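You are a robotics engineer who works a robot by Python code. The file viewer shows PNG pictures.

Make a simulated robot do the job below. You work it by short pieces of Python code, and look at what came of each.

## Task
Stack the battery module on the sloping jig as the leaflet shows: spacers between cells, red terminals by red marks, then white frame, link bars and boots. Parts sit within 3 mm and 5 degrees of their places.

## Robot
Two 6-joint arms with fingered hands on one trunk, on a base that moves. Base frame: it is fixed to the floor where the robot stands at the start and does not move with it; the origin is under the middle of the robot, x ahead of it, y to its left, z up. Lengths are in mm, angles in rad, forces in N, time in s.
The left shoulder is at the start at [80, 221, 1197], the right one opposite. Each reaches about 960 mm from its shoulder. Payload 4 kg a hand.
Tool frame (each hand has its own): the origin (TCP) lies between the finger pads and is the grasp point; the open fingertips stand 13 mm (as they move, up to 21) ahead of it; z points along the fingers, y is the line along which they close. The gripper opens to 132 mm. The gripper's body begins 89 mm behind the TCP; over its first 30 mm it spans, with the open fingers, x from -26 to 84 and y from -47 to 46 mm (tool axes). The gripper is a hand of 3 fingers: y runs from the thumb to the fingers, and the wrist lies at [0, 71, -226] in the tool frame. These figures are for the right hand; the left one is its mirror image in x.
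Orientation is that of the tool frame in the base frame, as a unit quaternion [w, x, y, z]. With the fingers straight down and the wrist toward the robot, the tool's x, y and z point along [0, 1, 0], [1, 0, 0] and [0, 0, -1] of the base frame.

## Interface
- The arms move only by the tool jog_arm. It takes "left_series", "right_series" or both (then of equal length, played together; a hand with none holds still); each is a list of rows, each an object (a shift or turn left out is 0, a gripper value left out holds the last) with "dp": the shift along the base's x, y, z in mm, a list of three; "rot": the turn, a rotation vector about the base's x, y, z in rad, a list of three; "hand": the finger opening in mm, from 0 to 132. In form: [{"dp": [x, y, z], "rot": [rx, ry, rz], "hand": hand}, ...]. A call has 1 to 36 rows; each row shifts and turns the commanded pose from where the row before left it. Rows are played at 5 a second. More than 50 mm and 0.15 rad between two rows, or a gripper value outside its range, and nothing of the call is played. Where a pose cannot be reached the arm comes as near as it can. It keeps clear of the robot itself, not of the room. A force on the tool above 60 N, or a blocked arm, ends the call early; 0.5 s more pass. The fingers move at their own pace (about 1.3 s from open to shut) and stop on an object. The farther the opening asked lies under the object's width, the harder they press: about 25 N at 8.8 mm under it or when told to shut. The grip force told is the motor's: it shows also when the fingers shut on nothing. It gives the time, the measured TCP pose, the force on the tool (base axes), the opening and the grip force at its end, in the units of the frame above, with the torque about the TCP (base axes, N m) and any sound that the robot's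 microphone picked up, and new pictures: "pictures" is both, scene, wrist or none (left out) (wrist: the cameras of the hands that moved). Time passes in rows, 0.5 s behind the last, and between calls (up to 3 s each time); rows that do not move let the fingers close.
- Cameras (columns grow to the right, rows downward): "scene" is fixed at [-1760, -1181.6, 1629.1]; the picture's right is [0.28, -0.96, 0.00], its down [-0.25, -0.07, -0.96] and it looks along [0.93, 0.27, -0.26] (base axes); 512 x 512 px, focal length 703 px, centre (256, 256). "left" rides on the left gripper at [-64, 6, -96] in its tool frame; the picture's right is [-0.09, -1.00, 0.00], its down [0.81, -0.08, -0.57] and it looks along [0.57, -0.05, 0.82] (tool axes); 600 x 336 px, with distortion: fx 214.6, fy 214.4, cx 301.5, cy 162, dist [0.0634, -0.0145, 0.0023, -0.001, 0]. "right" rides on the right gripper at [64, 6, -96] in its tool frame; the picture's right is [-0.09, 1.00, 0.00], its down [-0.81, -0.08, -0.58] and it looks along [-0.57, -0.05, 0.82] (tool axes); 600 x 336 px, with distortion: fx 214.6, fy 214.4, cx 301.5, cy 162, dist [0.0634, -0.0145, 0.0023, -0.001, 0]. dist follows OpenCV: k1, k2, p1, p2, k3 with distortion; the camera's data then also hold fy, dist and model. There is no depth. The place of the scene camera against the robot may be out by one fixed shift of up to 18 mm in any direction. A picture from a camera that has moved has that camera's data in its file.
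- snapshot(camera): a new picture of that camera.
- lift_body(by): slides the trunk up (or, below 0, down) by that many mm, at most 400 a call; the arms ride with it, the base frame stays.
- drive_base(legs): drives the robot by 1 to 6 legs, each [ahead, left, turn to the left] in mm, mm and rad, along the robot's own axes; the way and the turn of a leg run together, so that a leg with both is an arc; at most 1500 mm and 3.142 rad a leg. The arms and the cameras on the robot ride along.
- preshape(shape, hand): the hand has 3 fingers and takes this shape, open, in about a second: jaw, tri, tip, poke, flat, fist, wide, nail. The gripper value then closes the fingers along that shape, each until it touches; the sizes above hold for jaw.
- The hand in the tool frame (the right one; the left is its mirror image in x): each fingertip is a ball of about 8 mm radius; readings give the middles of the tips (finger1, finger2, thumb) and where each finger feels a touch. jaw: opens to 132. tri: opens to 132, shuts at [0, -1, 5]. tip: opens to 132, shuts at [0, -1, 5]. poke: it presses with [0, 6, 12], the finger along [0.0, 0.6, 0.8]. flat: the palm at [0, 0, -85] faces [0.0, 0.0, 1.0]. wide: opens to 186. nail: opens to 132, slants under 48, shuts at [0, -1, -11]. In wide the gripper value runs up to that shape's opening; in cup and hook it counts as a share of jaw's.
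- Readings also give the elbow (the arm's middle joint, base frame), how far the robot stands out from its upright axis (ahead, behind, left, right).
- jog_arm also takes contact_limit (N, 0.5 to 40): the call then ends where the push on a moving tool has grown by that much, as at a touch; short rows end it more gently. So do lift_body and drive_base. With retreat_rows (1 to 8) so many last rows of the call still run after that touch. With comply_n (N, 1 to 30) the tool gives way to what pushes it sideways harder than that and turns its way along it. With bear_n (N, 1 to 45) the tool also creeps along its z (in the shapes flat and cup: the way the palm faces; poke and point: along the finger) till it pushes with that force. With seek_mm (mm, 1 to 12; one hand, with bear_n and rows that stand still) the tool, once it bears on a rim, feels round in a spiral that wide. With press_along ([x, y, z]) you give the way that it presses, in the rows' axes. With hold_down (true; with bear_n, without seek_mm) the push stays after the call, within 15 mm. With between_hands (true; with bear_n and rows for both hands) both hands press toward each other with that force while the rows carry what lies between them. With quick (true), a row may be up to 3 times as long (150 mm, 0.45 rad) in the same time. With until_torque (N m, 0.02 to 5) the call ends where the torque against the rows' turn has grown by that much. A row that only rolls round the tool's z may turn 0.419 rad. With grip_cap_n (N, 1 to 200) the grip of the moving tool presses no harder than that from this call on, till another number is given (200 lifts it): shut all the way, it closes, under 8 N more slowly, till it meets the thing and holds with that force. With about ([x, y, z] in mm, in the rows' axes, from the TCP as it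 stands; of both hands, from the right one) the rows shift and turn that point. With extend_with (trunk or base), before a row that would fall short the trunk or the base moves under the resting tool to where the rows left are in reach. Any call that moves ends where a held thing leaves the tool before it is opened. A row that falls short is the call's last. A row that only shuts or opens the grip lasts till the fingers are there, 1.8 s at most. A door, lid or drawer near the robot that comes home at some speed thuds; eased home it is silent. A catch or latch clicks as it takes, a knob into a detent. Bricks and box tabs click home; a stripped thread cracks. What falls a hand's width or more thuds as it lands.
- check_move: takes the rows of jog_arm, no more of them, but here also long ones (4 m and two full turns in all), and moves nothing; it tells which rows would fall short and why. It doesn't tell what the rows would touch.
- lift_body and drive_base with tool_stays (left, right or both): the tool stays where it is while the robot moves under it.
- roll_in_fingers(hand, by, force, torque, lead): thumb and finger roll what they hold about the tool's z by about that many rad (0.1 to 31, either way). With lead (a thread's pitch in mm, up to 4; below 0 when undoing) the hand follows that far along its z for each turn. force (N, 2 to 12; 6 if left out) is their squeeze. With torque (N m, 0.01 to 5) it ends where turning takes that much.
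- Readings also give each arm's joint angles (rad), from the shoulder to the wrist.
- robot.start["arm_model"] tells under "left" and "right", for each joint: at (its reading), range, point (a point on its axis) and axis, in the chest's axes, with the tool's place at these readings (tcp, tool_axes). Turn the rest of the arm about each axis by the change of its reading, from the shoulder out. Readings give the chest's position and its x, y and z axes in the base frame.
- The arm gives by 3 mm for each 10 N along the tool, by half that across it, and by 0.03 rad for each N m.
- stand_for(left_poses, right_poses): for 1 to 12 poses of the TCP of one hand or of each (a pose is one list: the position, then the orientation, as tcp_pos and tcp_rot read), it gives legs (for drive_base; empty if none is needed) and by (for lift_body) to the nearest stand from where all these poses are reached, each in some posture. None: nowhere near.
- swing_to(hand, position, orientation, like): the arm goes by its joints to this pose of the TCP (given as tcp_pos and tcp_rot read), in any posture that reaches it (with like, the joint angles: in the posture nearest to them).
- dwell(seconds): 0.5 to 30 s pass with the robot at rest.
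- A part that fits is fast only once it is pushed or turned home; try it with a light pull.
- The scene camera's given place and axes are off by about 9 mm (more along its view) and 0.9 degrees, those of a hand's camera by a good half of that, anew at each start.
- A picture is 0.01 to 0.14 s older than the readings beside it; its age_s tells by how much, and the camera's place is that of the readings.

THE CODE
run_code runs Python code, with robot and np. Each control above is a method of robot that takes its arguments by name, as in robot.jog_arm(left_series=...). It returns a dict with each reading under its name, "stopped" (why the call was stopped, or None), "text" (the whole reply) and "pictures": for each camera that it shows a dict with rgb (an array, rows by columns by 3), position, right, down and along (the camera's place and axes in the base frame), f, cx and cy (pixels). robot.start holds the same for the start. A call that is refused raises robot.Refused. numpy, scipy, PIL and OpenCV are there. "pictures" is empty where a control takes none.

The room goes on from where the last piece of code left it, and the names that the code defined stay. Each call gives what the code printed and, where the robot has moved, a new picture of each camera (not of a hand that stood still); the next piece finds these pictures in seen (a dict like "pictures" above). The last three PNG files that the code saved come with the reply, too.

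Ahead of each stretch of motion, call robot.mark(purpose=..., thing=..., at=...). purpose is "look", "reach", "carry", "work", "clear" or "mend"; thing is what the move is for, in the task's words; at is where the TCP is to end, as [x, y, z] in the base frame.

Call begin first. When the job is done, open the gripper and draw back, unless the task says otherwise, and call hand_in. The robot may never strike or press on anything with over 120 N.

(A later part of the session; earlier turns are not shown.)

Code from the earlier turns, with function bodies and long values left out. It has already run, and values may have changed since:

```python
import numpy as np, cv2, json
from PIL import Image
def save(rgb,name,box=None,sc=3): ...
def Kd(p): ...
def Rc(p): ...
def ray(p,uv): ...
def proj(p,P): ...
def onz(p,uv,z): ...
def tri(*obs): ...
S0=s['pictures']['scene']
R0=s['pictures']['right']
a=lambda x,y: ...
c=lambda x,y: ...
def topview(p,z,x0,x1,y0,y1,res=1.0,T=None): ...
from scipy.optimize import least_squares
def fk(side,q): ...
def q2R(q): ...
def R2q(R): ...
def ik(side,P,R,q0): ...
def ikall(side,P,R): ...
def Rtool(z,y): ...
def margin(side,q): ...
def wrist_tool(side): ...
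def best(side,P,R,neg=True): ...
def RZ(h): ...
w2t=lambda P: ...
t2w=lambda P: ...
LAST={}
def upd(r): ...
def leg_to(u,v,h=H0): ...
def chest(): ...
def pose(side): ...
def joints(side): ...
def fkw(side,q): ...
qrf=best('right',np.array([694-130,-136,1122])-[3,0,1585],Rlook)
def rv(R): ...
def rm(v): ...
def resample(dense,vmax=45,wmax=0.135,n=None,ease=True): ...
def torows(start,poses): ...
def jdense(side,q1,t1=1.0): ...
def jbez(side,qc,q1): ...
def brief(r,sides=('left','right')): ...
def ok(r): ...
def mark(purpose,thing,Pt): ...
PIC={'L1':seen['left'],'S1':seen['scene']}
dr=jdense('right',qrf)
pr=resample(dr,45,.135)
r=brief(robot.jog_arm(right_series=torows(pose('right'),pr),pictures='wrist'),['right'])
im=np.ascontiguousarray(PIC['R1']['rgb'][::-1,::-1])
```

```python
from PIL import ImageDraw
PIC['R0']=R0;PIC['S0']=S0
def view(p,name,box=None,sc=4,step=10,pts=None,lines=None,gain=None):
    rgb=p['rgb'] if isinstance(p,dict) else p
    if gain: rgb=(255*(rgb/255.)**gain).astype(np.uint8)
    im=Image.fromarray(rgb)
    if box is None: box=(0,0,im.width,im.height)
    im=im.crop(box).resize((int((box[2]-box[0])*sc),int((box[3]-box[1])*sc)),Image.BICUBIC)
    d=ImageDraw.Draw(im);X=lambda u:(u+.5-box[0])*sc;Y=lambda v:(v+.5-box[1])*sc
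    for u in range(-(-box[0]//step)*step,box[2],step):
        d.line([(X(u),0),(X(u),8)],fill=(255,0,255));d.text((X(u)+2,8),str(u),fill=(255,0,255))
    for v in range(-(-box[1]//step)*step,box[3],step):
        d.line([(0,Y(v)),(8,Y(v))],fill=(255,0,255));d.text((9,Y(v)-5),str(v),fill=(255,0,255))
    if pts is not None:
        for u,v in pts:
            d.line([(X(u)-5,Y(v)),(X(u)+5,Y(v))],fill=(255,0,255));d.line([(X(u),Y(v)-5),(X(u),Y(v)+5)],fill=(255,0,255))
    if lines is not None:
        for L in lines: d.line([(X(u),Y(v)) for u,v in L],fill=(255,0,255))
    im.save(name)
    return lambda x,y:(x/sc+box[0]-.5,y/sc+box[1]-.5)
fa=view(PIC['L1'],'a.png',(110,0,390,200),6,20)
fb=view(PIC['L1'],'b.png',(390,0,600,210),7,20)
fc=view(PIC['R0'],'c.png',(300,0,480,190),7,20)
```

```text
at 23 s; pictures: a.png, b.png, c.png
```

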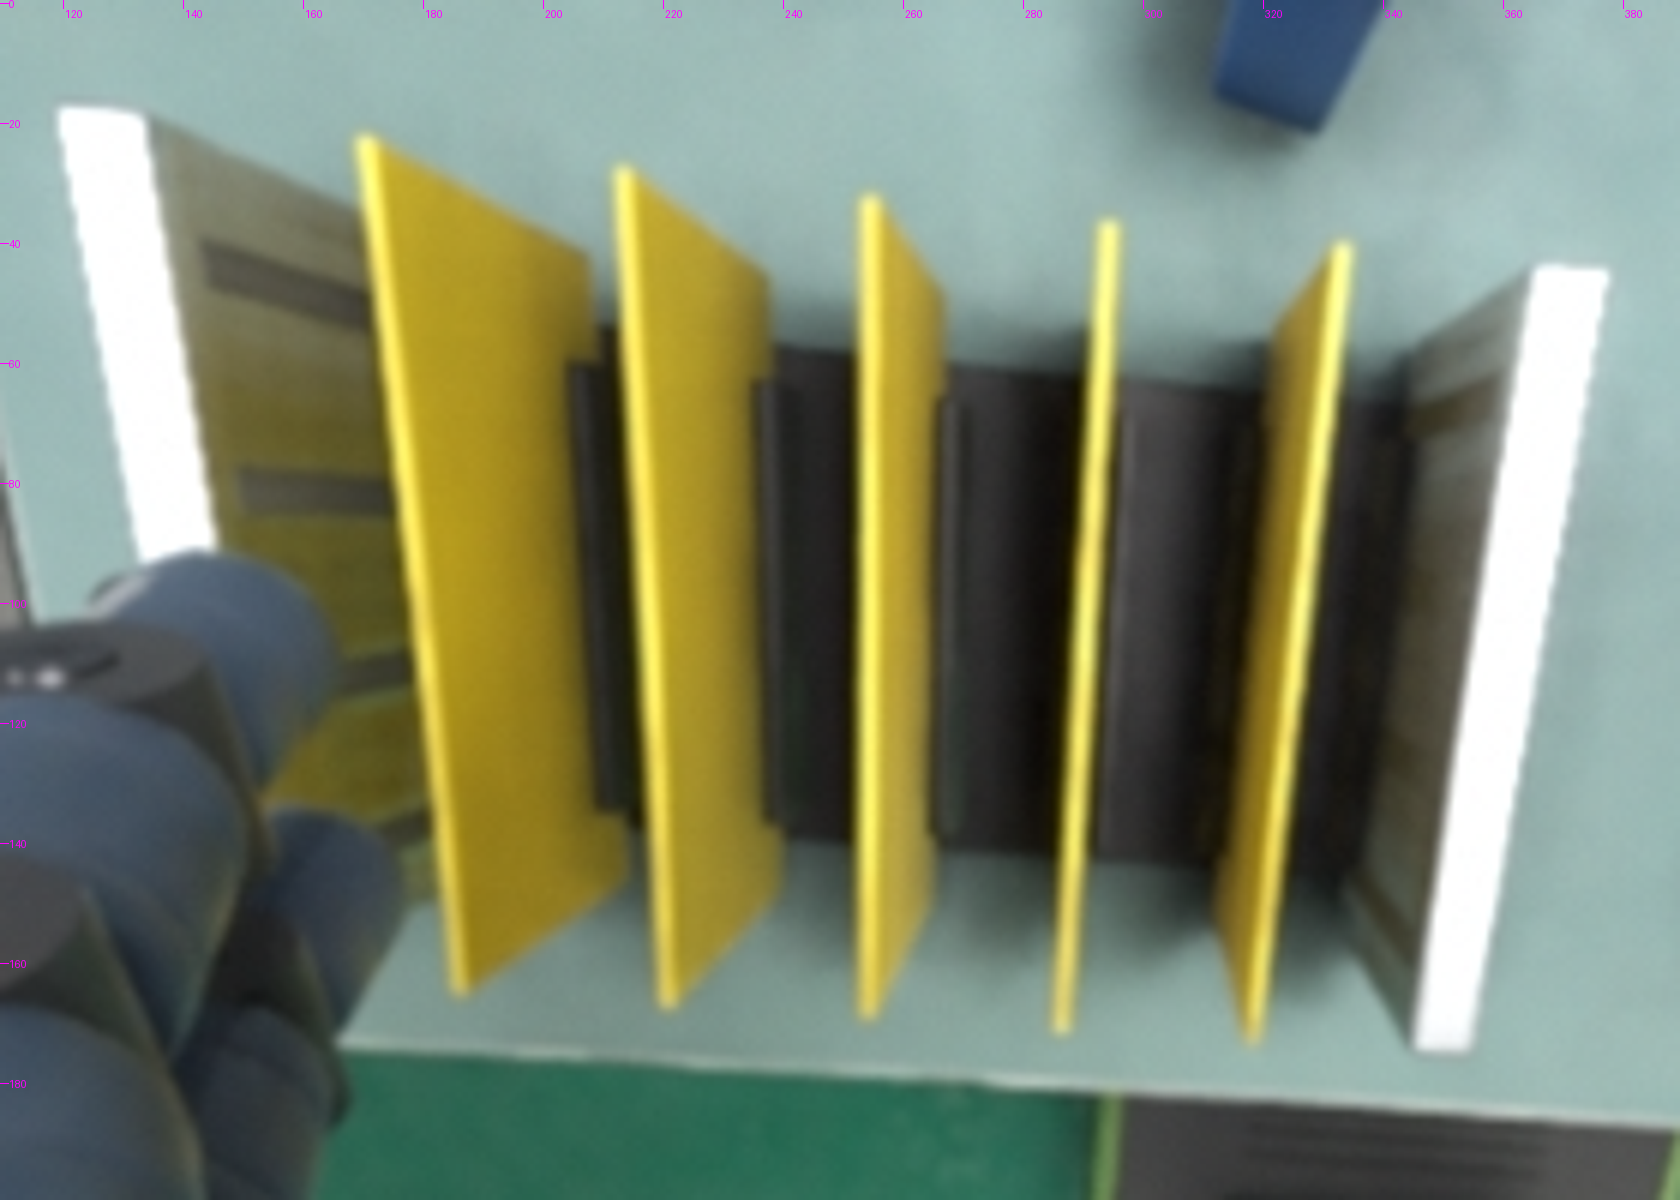

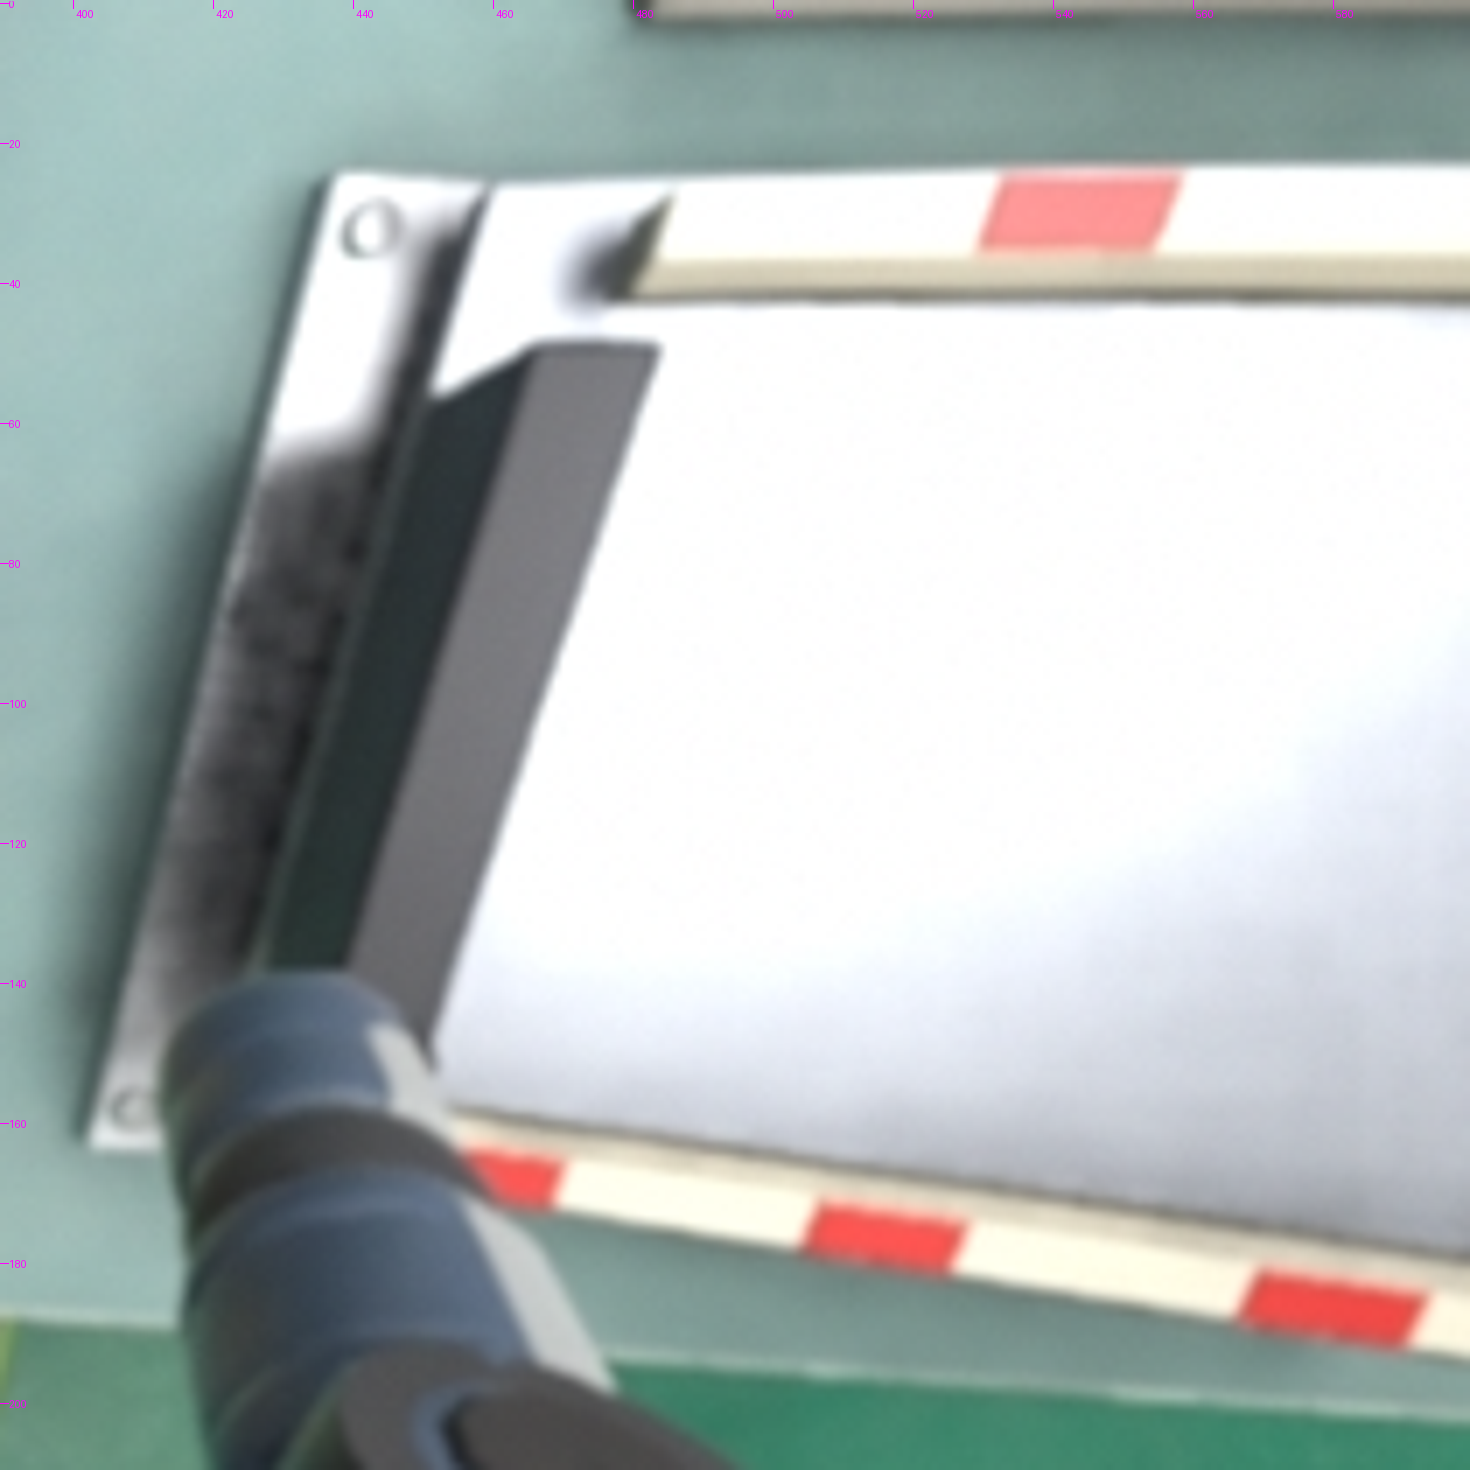

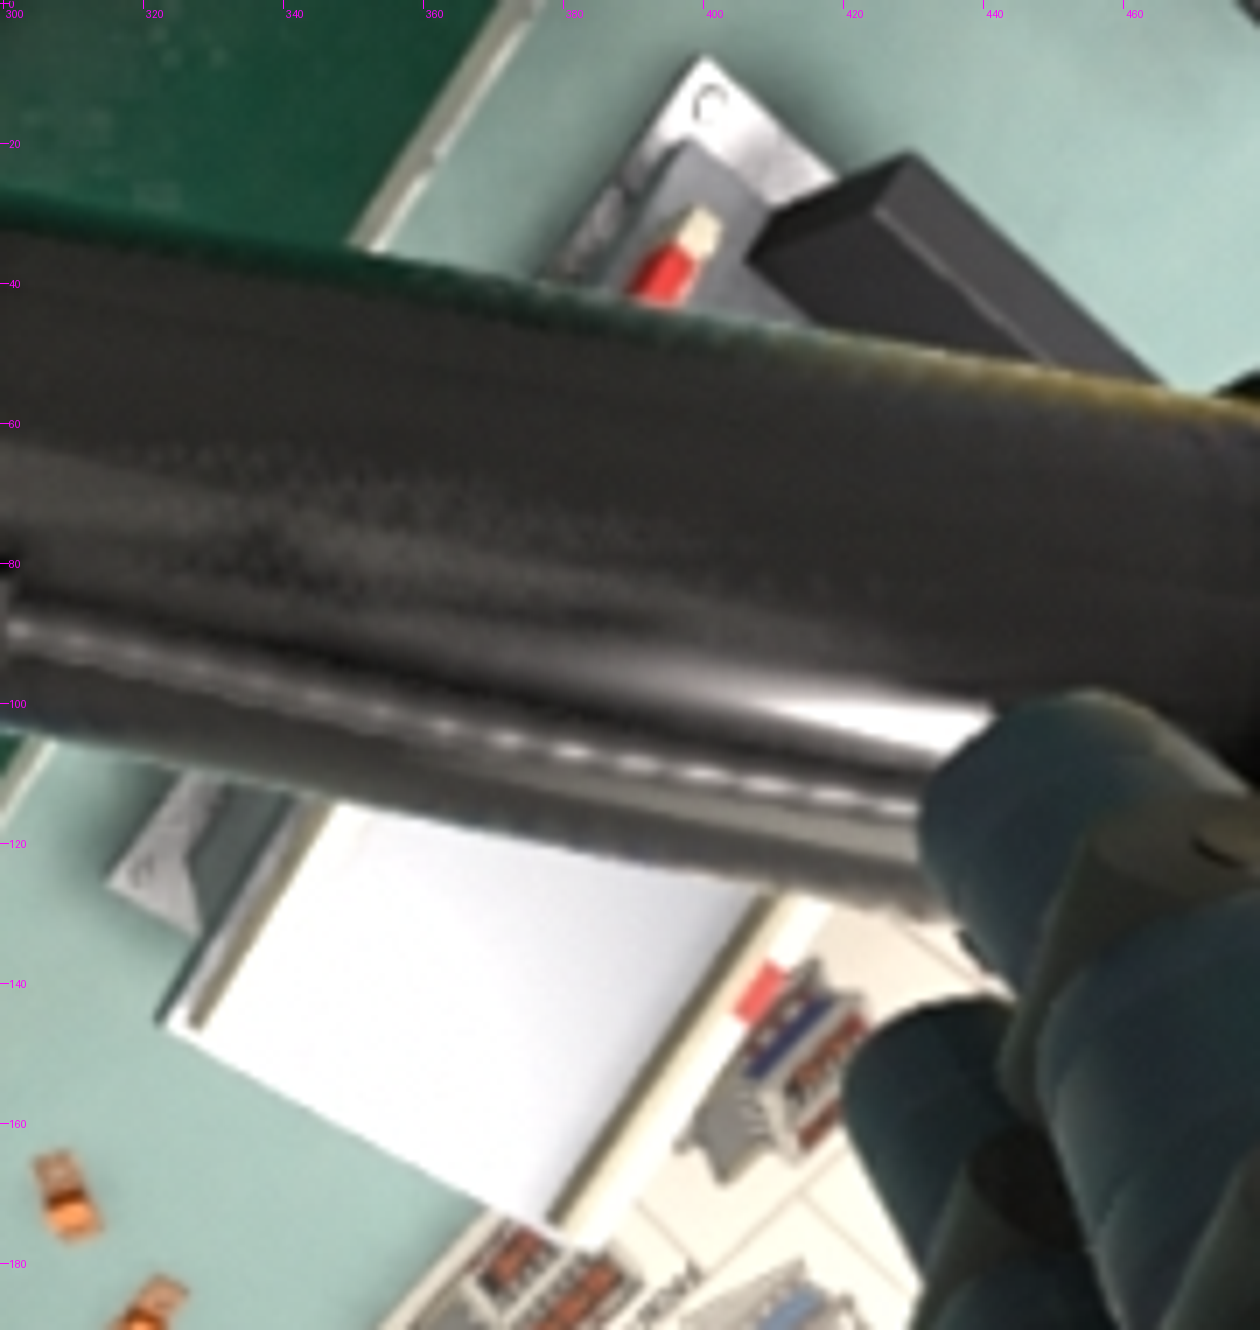

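```python
def T_(p):
    q=dict(p)
    for k in('position','right','down','along'): q[k]=w2t(p[k])
    return q
L1=T_(PIC['L1']);R0t=T_(PIC['R0']);S0t=T_(PIC['S0']);R1=T_(PIC['R1'])
print(L1['position'],L1['along'])
print('base FL',tri((L1,fb(90,1146)),(R0t,fc(706,56))))
print('screw FL',tri((L1,fb(132,1110)),(R0t,fc(710,104))))
print('mark1 near',tri((L1,fb(560,1185)),(R0t,fc(640,310))))
for z in (945,950,955):
    print(z)
    for nm,u in [('PR far l',(1535,266)),('PR far r',(1609,270)),('PR near l',(1414,1048)),('PR near r',(1472,1051)),('s5 far',(1343,243)),('s5 near',(1253,1043)),('s4 far',(1108,220)),('s4 near',(1062,1033)),('s3 far',(870,196)),('s3 near',(868,1020)),('s2 far',(623,166)),('s2 near',(668,1008)),('s1 far',(367,135)),('s1 near',(461,995)),('PL far l',(58,107)),('PL far r',(146,112))]:
        print('  ',nm,onz(L1,fa(*u),z).round(1))
for z in (850,855):
    for nm,u in [('s1 bot far',(588,255)),('s1 bot near',(628,880)),('s2 bot far',(768,275)),('s2 bot near',(782,893)),('s3 bot far',(945,292)),('s3 bot near',(935,905)),('PR bot near',(1345,905)),('PR bot far',(1415,350)),('edge1',(340,1042)),('edge2',(1670,1122)),('cell1',(1215,95)),('cell2',(1318,133))]:
        print(z,nm,onz(L1,fa(*u),z).round(1))
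for z in(855,860):
    for nm,u in [('base FL',(90,1146)),('base BL',(335,173)),('edge',(1460,1415))]: print(z,nm,onz(L1,fb(*u),z).round(1))
```

```text
[ 587.24  265.68 1186.4 ] [-0.32 -0.05 -0.95]
base FL (array([478.5 ,  77.71, 843.19]), [4.1, 4.1])
screw FL (array([488.49,  70.15, 843.77]), [4.1, 4.1])
mark1 near (array([493.12,  14.06, 898.68]), [5.9, 5.9])
945
   PR far l [634.  198.7 945. ]
   PR far r [634.3 186.3 945. ]
   PR near l [493.9 197.5 945. ]
   PR near r [494.1 185.6 945. ]
   s5 far [634.8 230.9 945. ]
   s5 near [492.6 230.3 945. ]
   s4 far [634.7 269.5 945. ]
   s4 near [492.1 268.8 945. ]
   s3 far [634.4 307.7 945. ]
   s3 near [492.2 307.3 945. ]
   s2 far [634.5 346.1 945. ]
   s2 near [492.1 345.8 945. ]
   s1 far [634.4 384.2 945. ]
   s1 near [492.2 384.2 945. ]
   PL far l [633.  428.5 945. ]
   PL far r [633.8 416.  945. ]
950
   PR far l [633.  200.1 950. ]
   PR far r [633.4 188.  950. ]
   PR near l [495.8 198.9 950. ]
   PR near r [496.  187.3 950. ]
   s5 far [633.8 231.6 950. ]
   s5 near [494.6 231.  950. ]
   s4 far [633.7 269.4 950. ]
   s4 near [494.  268.8 950. ]
   s3 far [633.4 306.9 950. ]
   s3 near [494.2 306.4 950. ]
   s2 far [633.5 344.4 950. ]
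   s2 near [494.1 344.1 950. ]
   s1 far [633.4 381.8 950. ]
   s1 near [494.2 381.8 950. ]
   PL far l [632.  425.1 950. ]
   PL far r [632.8 412.9 950. ]
955
   PR far l [632.1 201.4 955. ]
   PR far r [632.4 189.6 955. ]
   PR near l [497.7 200.3 955. ]
   PR near r [497.9 188.9 955. ]
   s5 far [632.8 232.3 955. ]
   s5 near [496.5 231.7 955. ]
   s4 far [632.8 269.4 955. ]
   s4 near [496.  268.7 955. ]
   s3 far [632.5 306.  955. ]
   s3 near [496.2 305.6 955. ]
   s2 far [632.6 342.8 955. ]
   s2 near [496.1 342.5 955. ]
   s1 far [632.5 379.3 955. ]
   s1 near [496.2 379.3 955. ]
   PL far l [631.1 421.8 955. ]
   PL far r [631.8 409.8 955. ]
850 s1 bot far [635.1 386.5 850. ]
850 s1 bot near [490.1 386.2 850. ]
850 s2 bot far [635.3 347.1 850. ]
850 s2 bot near [489.6 346.6 850. ]
850 s3 bot far [635.8 307.3 850. ]
850 s3 bot near [489.2 306.3 850. ]
850 PR bot near [497.4 195.6 850. ]
850 PR bot far [633.3 197.2 850. ]
850 edge1 [439.2 462.9 850. ]
850 edge2 [439.7  93.7 850. ]
850 cell1 [679.  249.2 850. ]
850 cell2 [674.  225.6 850. ]
855 s1 bot far [634.4 384.7 855. ]
855 s1 bot near [491.6 384.4 855. ]
855 s2 bot far [634.6 345.9 855. ]
855 s2 bot near [491.  345.4 855. ]
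855 s3 bot far [635.  306.7 855. ]
855 s3 bot near [490.7 305.7 855. ]
855 PR bot near [498.7 196.6 855. ]
855 PR bot far [632.6 198.3 855. ]
855 edge1 [441.4 460.  855. ]
855 edge2 [441.9  96.3 855. ]
855 cell1 [677.6 249.4 855. ]
855 cell2 [672.7 226.2 855. ]
855 base FL [485.1  81.4 855. ]
855 base BL [680.4  83.1 855. ]
855 edge [ 441.8 -263.3  855. ]
860 base FL [486.7  84.2 860. ]
860 base BL [679.   85.9 860. ]
860 edge [ 444.  -255.3  860. ]
at 23 s; pictures: none, as the robot has not moved
```

```python
def camtool(p,side):
    P,R=pose(side);return R.T@(p['position']-P),R.T@Rc(p)
print(camtool(PIC['L1'],'left'),camtool(PIC['R1'],'right'))
NOM={}
for sd,k in(('left','L1'),('right','R1')):
    NOM[sd]=camtool(PIC[k],sd)
def toolcam(p,side,corr=np.zeros(6)):
    q=dict(p);t,R=NOM[side];R=R@rm(corr[3:]);q['position']=t+corr[:3];q['right'],q['down'],q['along']=R.T;return q
def sphere_outline(p,C,r):
    d=np.array(C,float)-p['position'];L=np.linalg.norm(d);d/=L
    e1=np.cross(d,[0.3,0.5,.8]);e1/=np.linalg.norm(e1);e2=np.cross(d,e1);a_=np.arcsin(r/L)
    t=np.linspace(0,2*np.pi,60)[:,None]
    return proj(p,p['position']+100*(np.cos(a_)*d+np.sin(a_)*(np.cos(t)*e1+np.sin(t)*e2)))
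for sd,k,nm in(('left','L1','a.png'),('right','R1','b.png')):
    q=toolcam(PIC[k],sd)
    view(PIC[k],nm,(90,70,510,220),4.4,20,lines=[sphere_outline(q,C,8) for C in LAST[sd+'_fingertips']],gain=.7)
```

```text
(array([-64.8 ,   5.92, -95.75]), array([[-0.09,  0.81,  0.57],
       [-1.  , -0.08, -0.05],
       [-0.  , -0.58,  0.82]])) (array([ 64.18,   5.26, -97.25]), array([[-0.09, -0.81, -0.57],
       [ 1.  , -0.08, -0.05],
       [-0.  , -0.58,  0.82]]))
at 23 s; pictures: a.png, b.png
```

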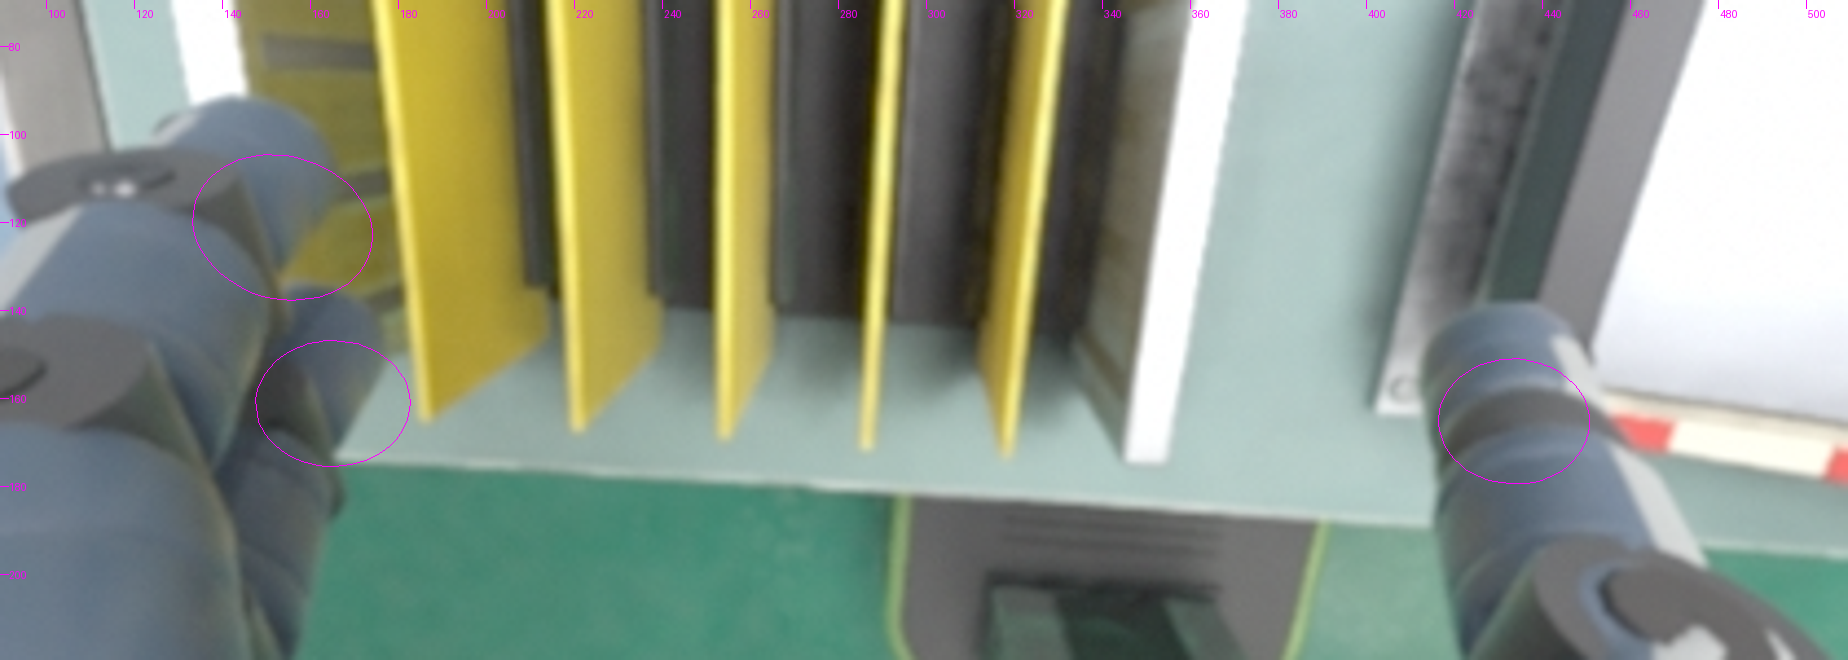

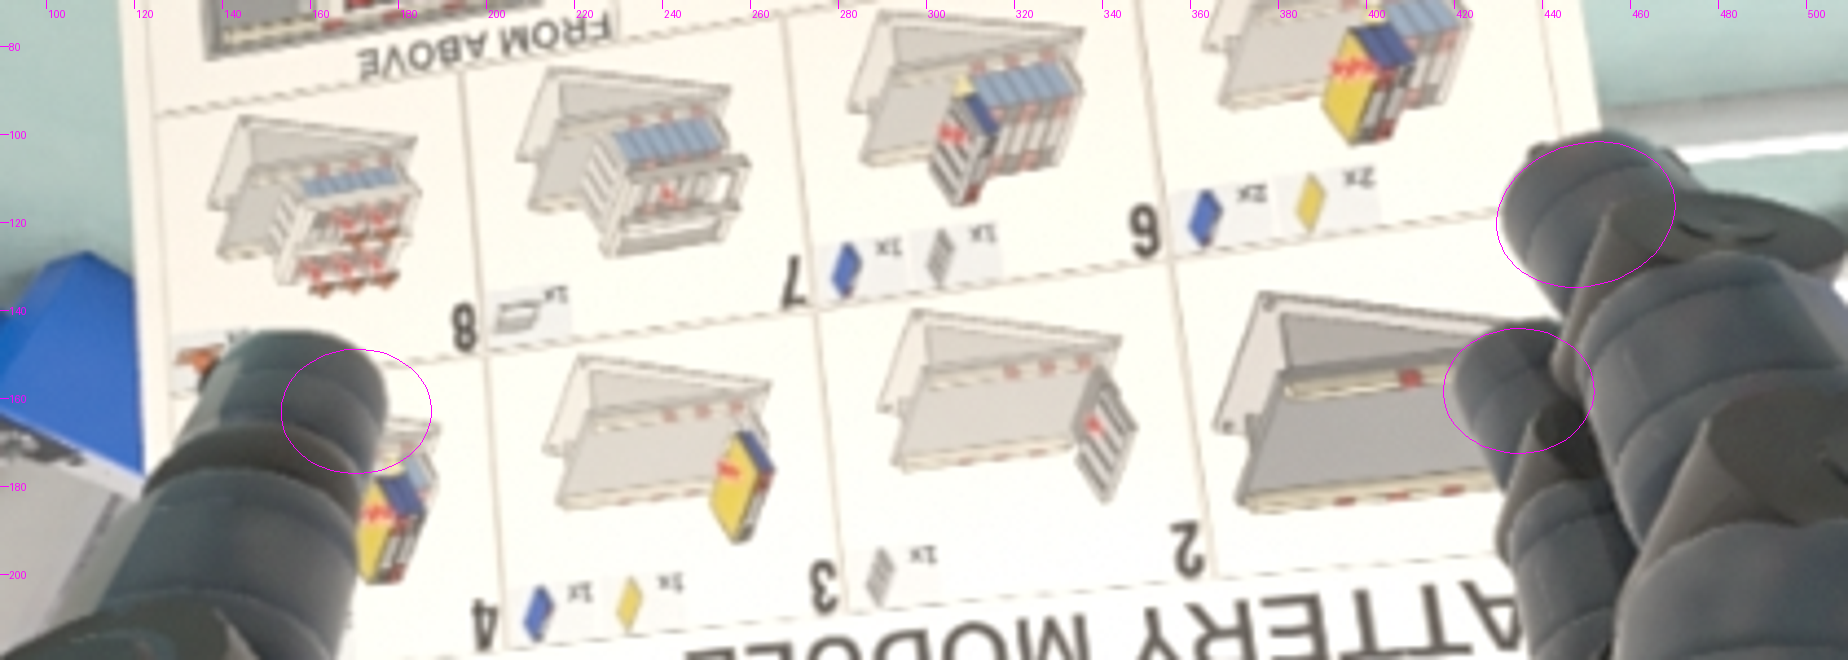

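```python
ft=lambda x,y:(x/4.4+90-.5,y/4.4+70-.5)
TIPOBS={'left':[([-12,74.2,5.1],[(240,97),(333,175),(305,120),(185,110)]),([12,74.5,5.2],[(315,287),(381,345),(360,303)]),([0,-74.9,4.1],[(1505,302),(1423,370),(1445,322),(1565,320)])],
'right':[([0,-74.9,4.1],[(295,330),(387,400),(360,345),(235,345)]),([12,74.,4.8],[(1605,130),(1503,210),(1530,160),(1660,150)]),([-12,73.8,5.2],[(1530,320),(1453,385),(1475,340)])]}
CORR={'left':np.zeros(6),'right':np.zeros(6),'scene':np.zeros(6)}
def cor(p,c):
    q=dict(p);R=Rc(p);q['position']=np.array(p['position'])+R@c[:3];R=R@rm(c[3:]);q['right'],q['down'],q['along']=R.T;return q
def nomcam(side):
    q=dict(PIC['L1']);t,R=NOM[side];q['position']=np.array([-64 if side=='left' else 64,6,-96.]);q['right'],q['down'],q['along']=R.T;return q
def tipres(side,c,rad,dz=0):
    q=cor(nomcam(side),c);out=[]
    for C,ps in TIPOBS[side]:
        for u in ps:
            o,r=ray(q,ft(*u));d=np.array(C)+[0,0,dz]-o;out.append(np.linalg.norm(d-r*(d@r))-rad)
    return np.array(out)
def f(x):
    return np.r_[tipres('left',x[:6],x[12],x[13])/.5,tipres('right',x[6:12],x[12],x[13])/.5,x[:3]/3.5,x[3:6]/.006,x[6:9]/3.5,x[9:12]/.006,(x[12]-8.3)/1,x[13]/1.5]
r_=least_squares(f,np.r_[np.zeros(12),8,0]);print(r_.x[:3],r_.x[3:6]*57.3,r_.x[6:9],r_.x[9:12]*57.3,r_.x[12:]);print(r_.fun)
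CORR['left']=r_.x[:6];CORR['right']=r_.x[6:12]
def CT(k):
    p=PIC[k];return cor(T_(p),CORR[{'L':'left','R':'right','S':'scene'}[k[0]]])
L1=CT('L1');R0t=CT('R0')
print('base FL',tri((L1,fb(90,1146)),(R0t,fc(706,56))))
print('screw FL',tri((L1,fb(132,1110)),(R0t,fc(710,104))))
print('mark1 near',tri((L1,fb(560,1185)),(R0t,fc(640,310))))
for z in(835,850): print(onz(L1,fa(340,1042),z),onz(L1,fa(1670,1122),z),onz(R0t,fc(545,3),z),onz(R0t,fc(5,808),z))
fd=view(PIC['R0'],'a.png',(230,120,450,290),7,20)
fe=view(PIC['R1'],'b.png',(0,0,220,200),6,20)
ff=view(PIC['R1'],'c.png',(400,0,600,160),7,20)
```

```text
[2.88 5.56 0.94] [-0.14 -0.06  0.23] [1.34 1.5  4.43] [-0.05  0.21 -0.56] [ 8.   -0.06]
[-0.62 -0.57  0.21 -1.05  0.53 -0.91  0.69 -0.27  0.56  0.14  1.18 -0.33  0.48  0.35  1.74 -0.43 -0.   -0.25 -1.22  0.54 -0.85 -0.08  0.82  1.59
  0.27 -0.42 -0.18  0.68  0.38  0.43  1.27 -0.15  0.61 -1.62 -0.3  -0.04]
base FL (array([474.74,  75.5 , 849.05]), [1.7, 1.7])
screw FL (array([484.59,  68.09, 849.74]), [1.6, 1.6])
mark1 near (array([489.29,  12.92, 904.41]), [3.3, 3.3])
[426.75 469.61 835.  ] [425.58  82.52 835.  ] [426.73  62.53 835.  ] [ 426.64 -242.22  835.  ]
[433.35 460.78 850.  ] [432.24  90.18 850.  ] [423.42  60.06 850.  ] [ 423.33 -236.84  850.  ]
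at 23 s; pictures: a.png, b.png, c.png
```

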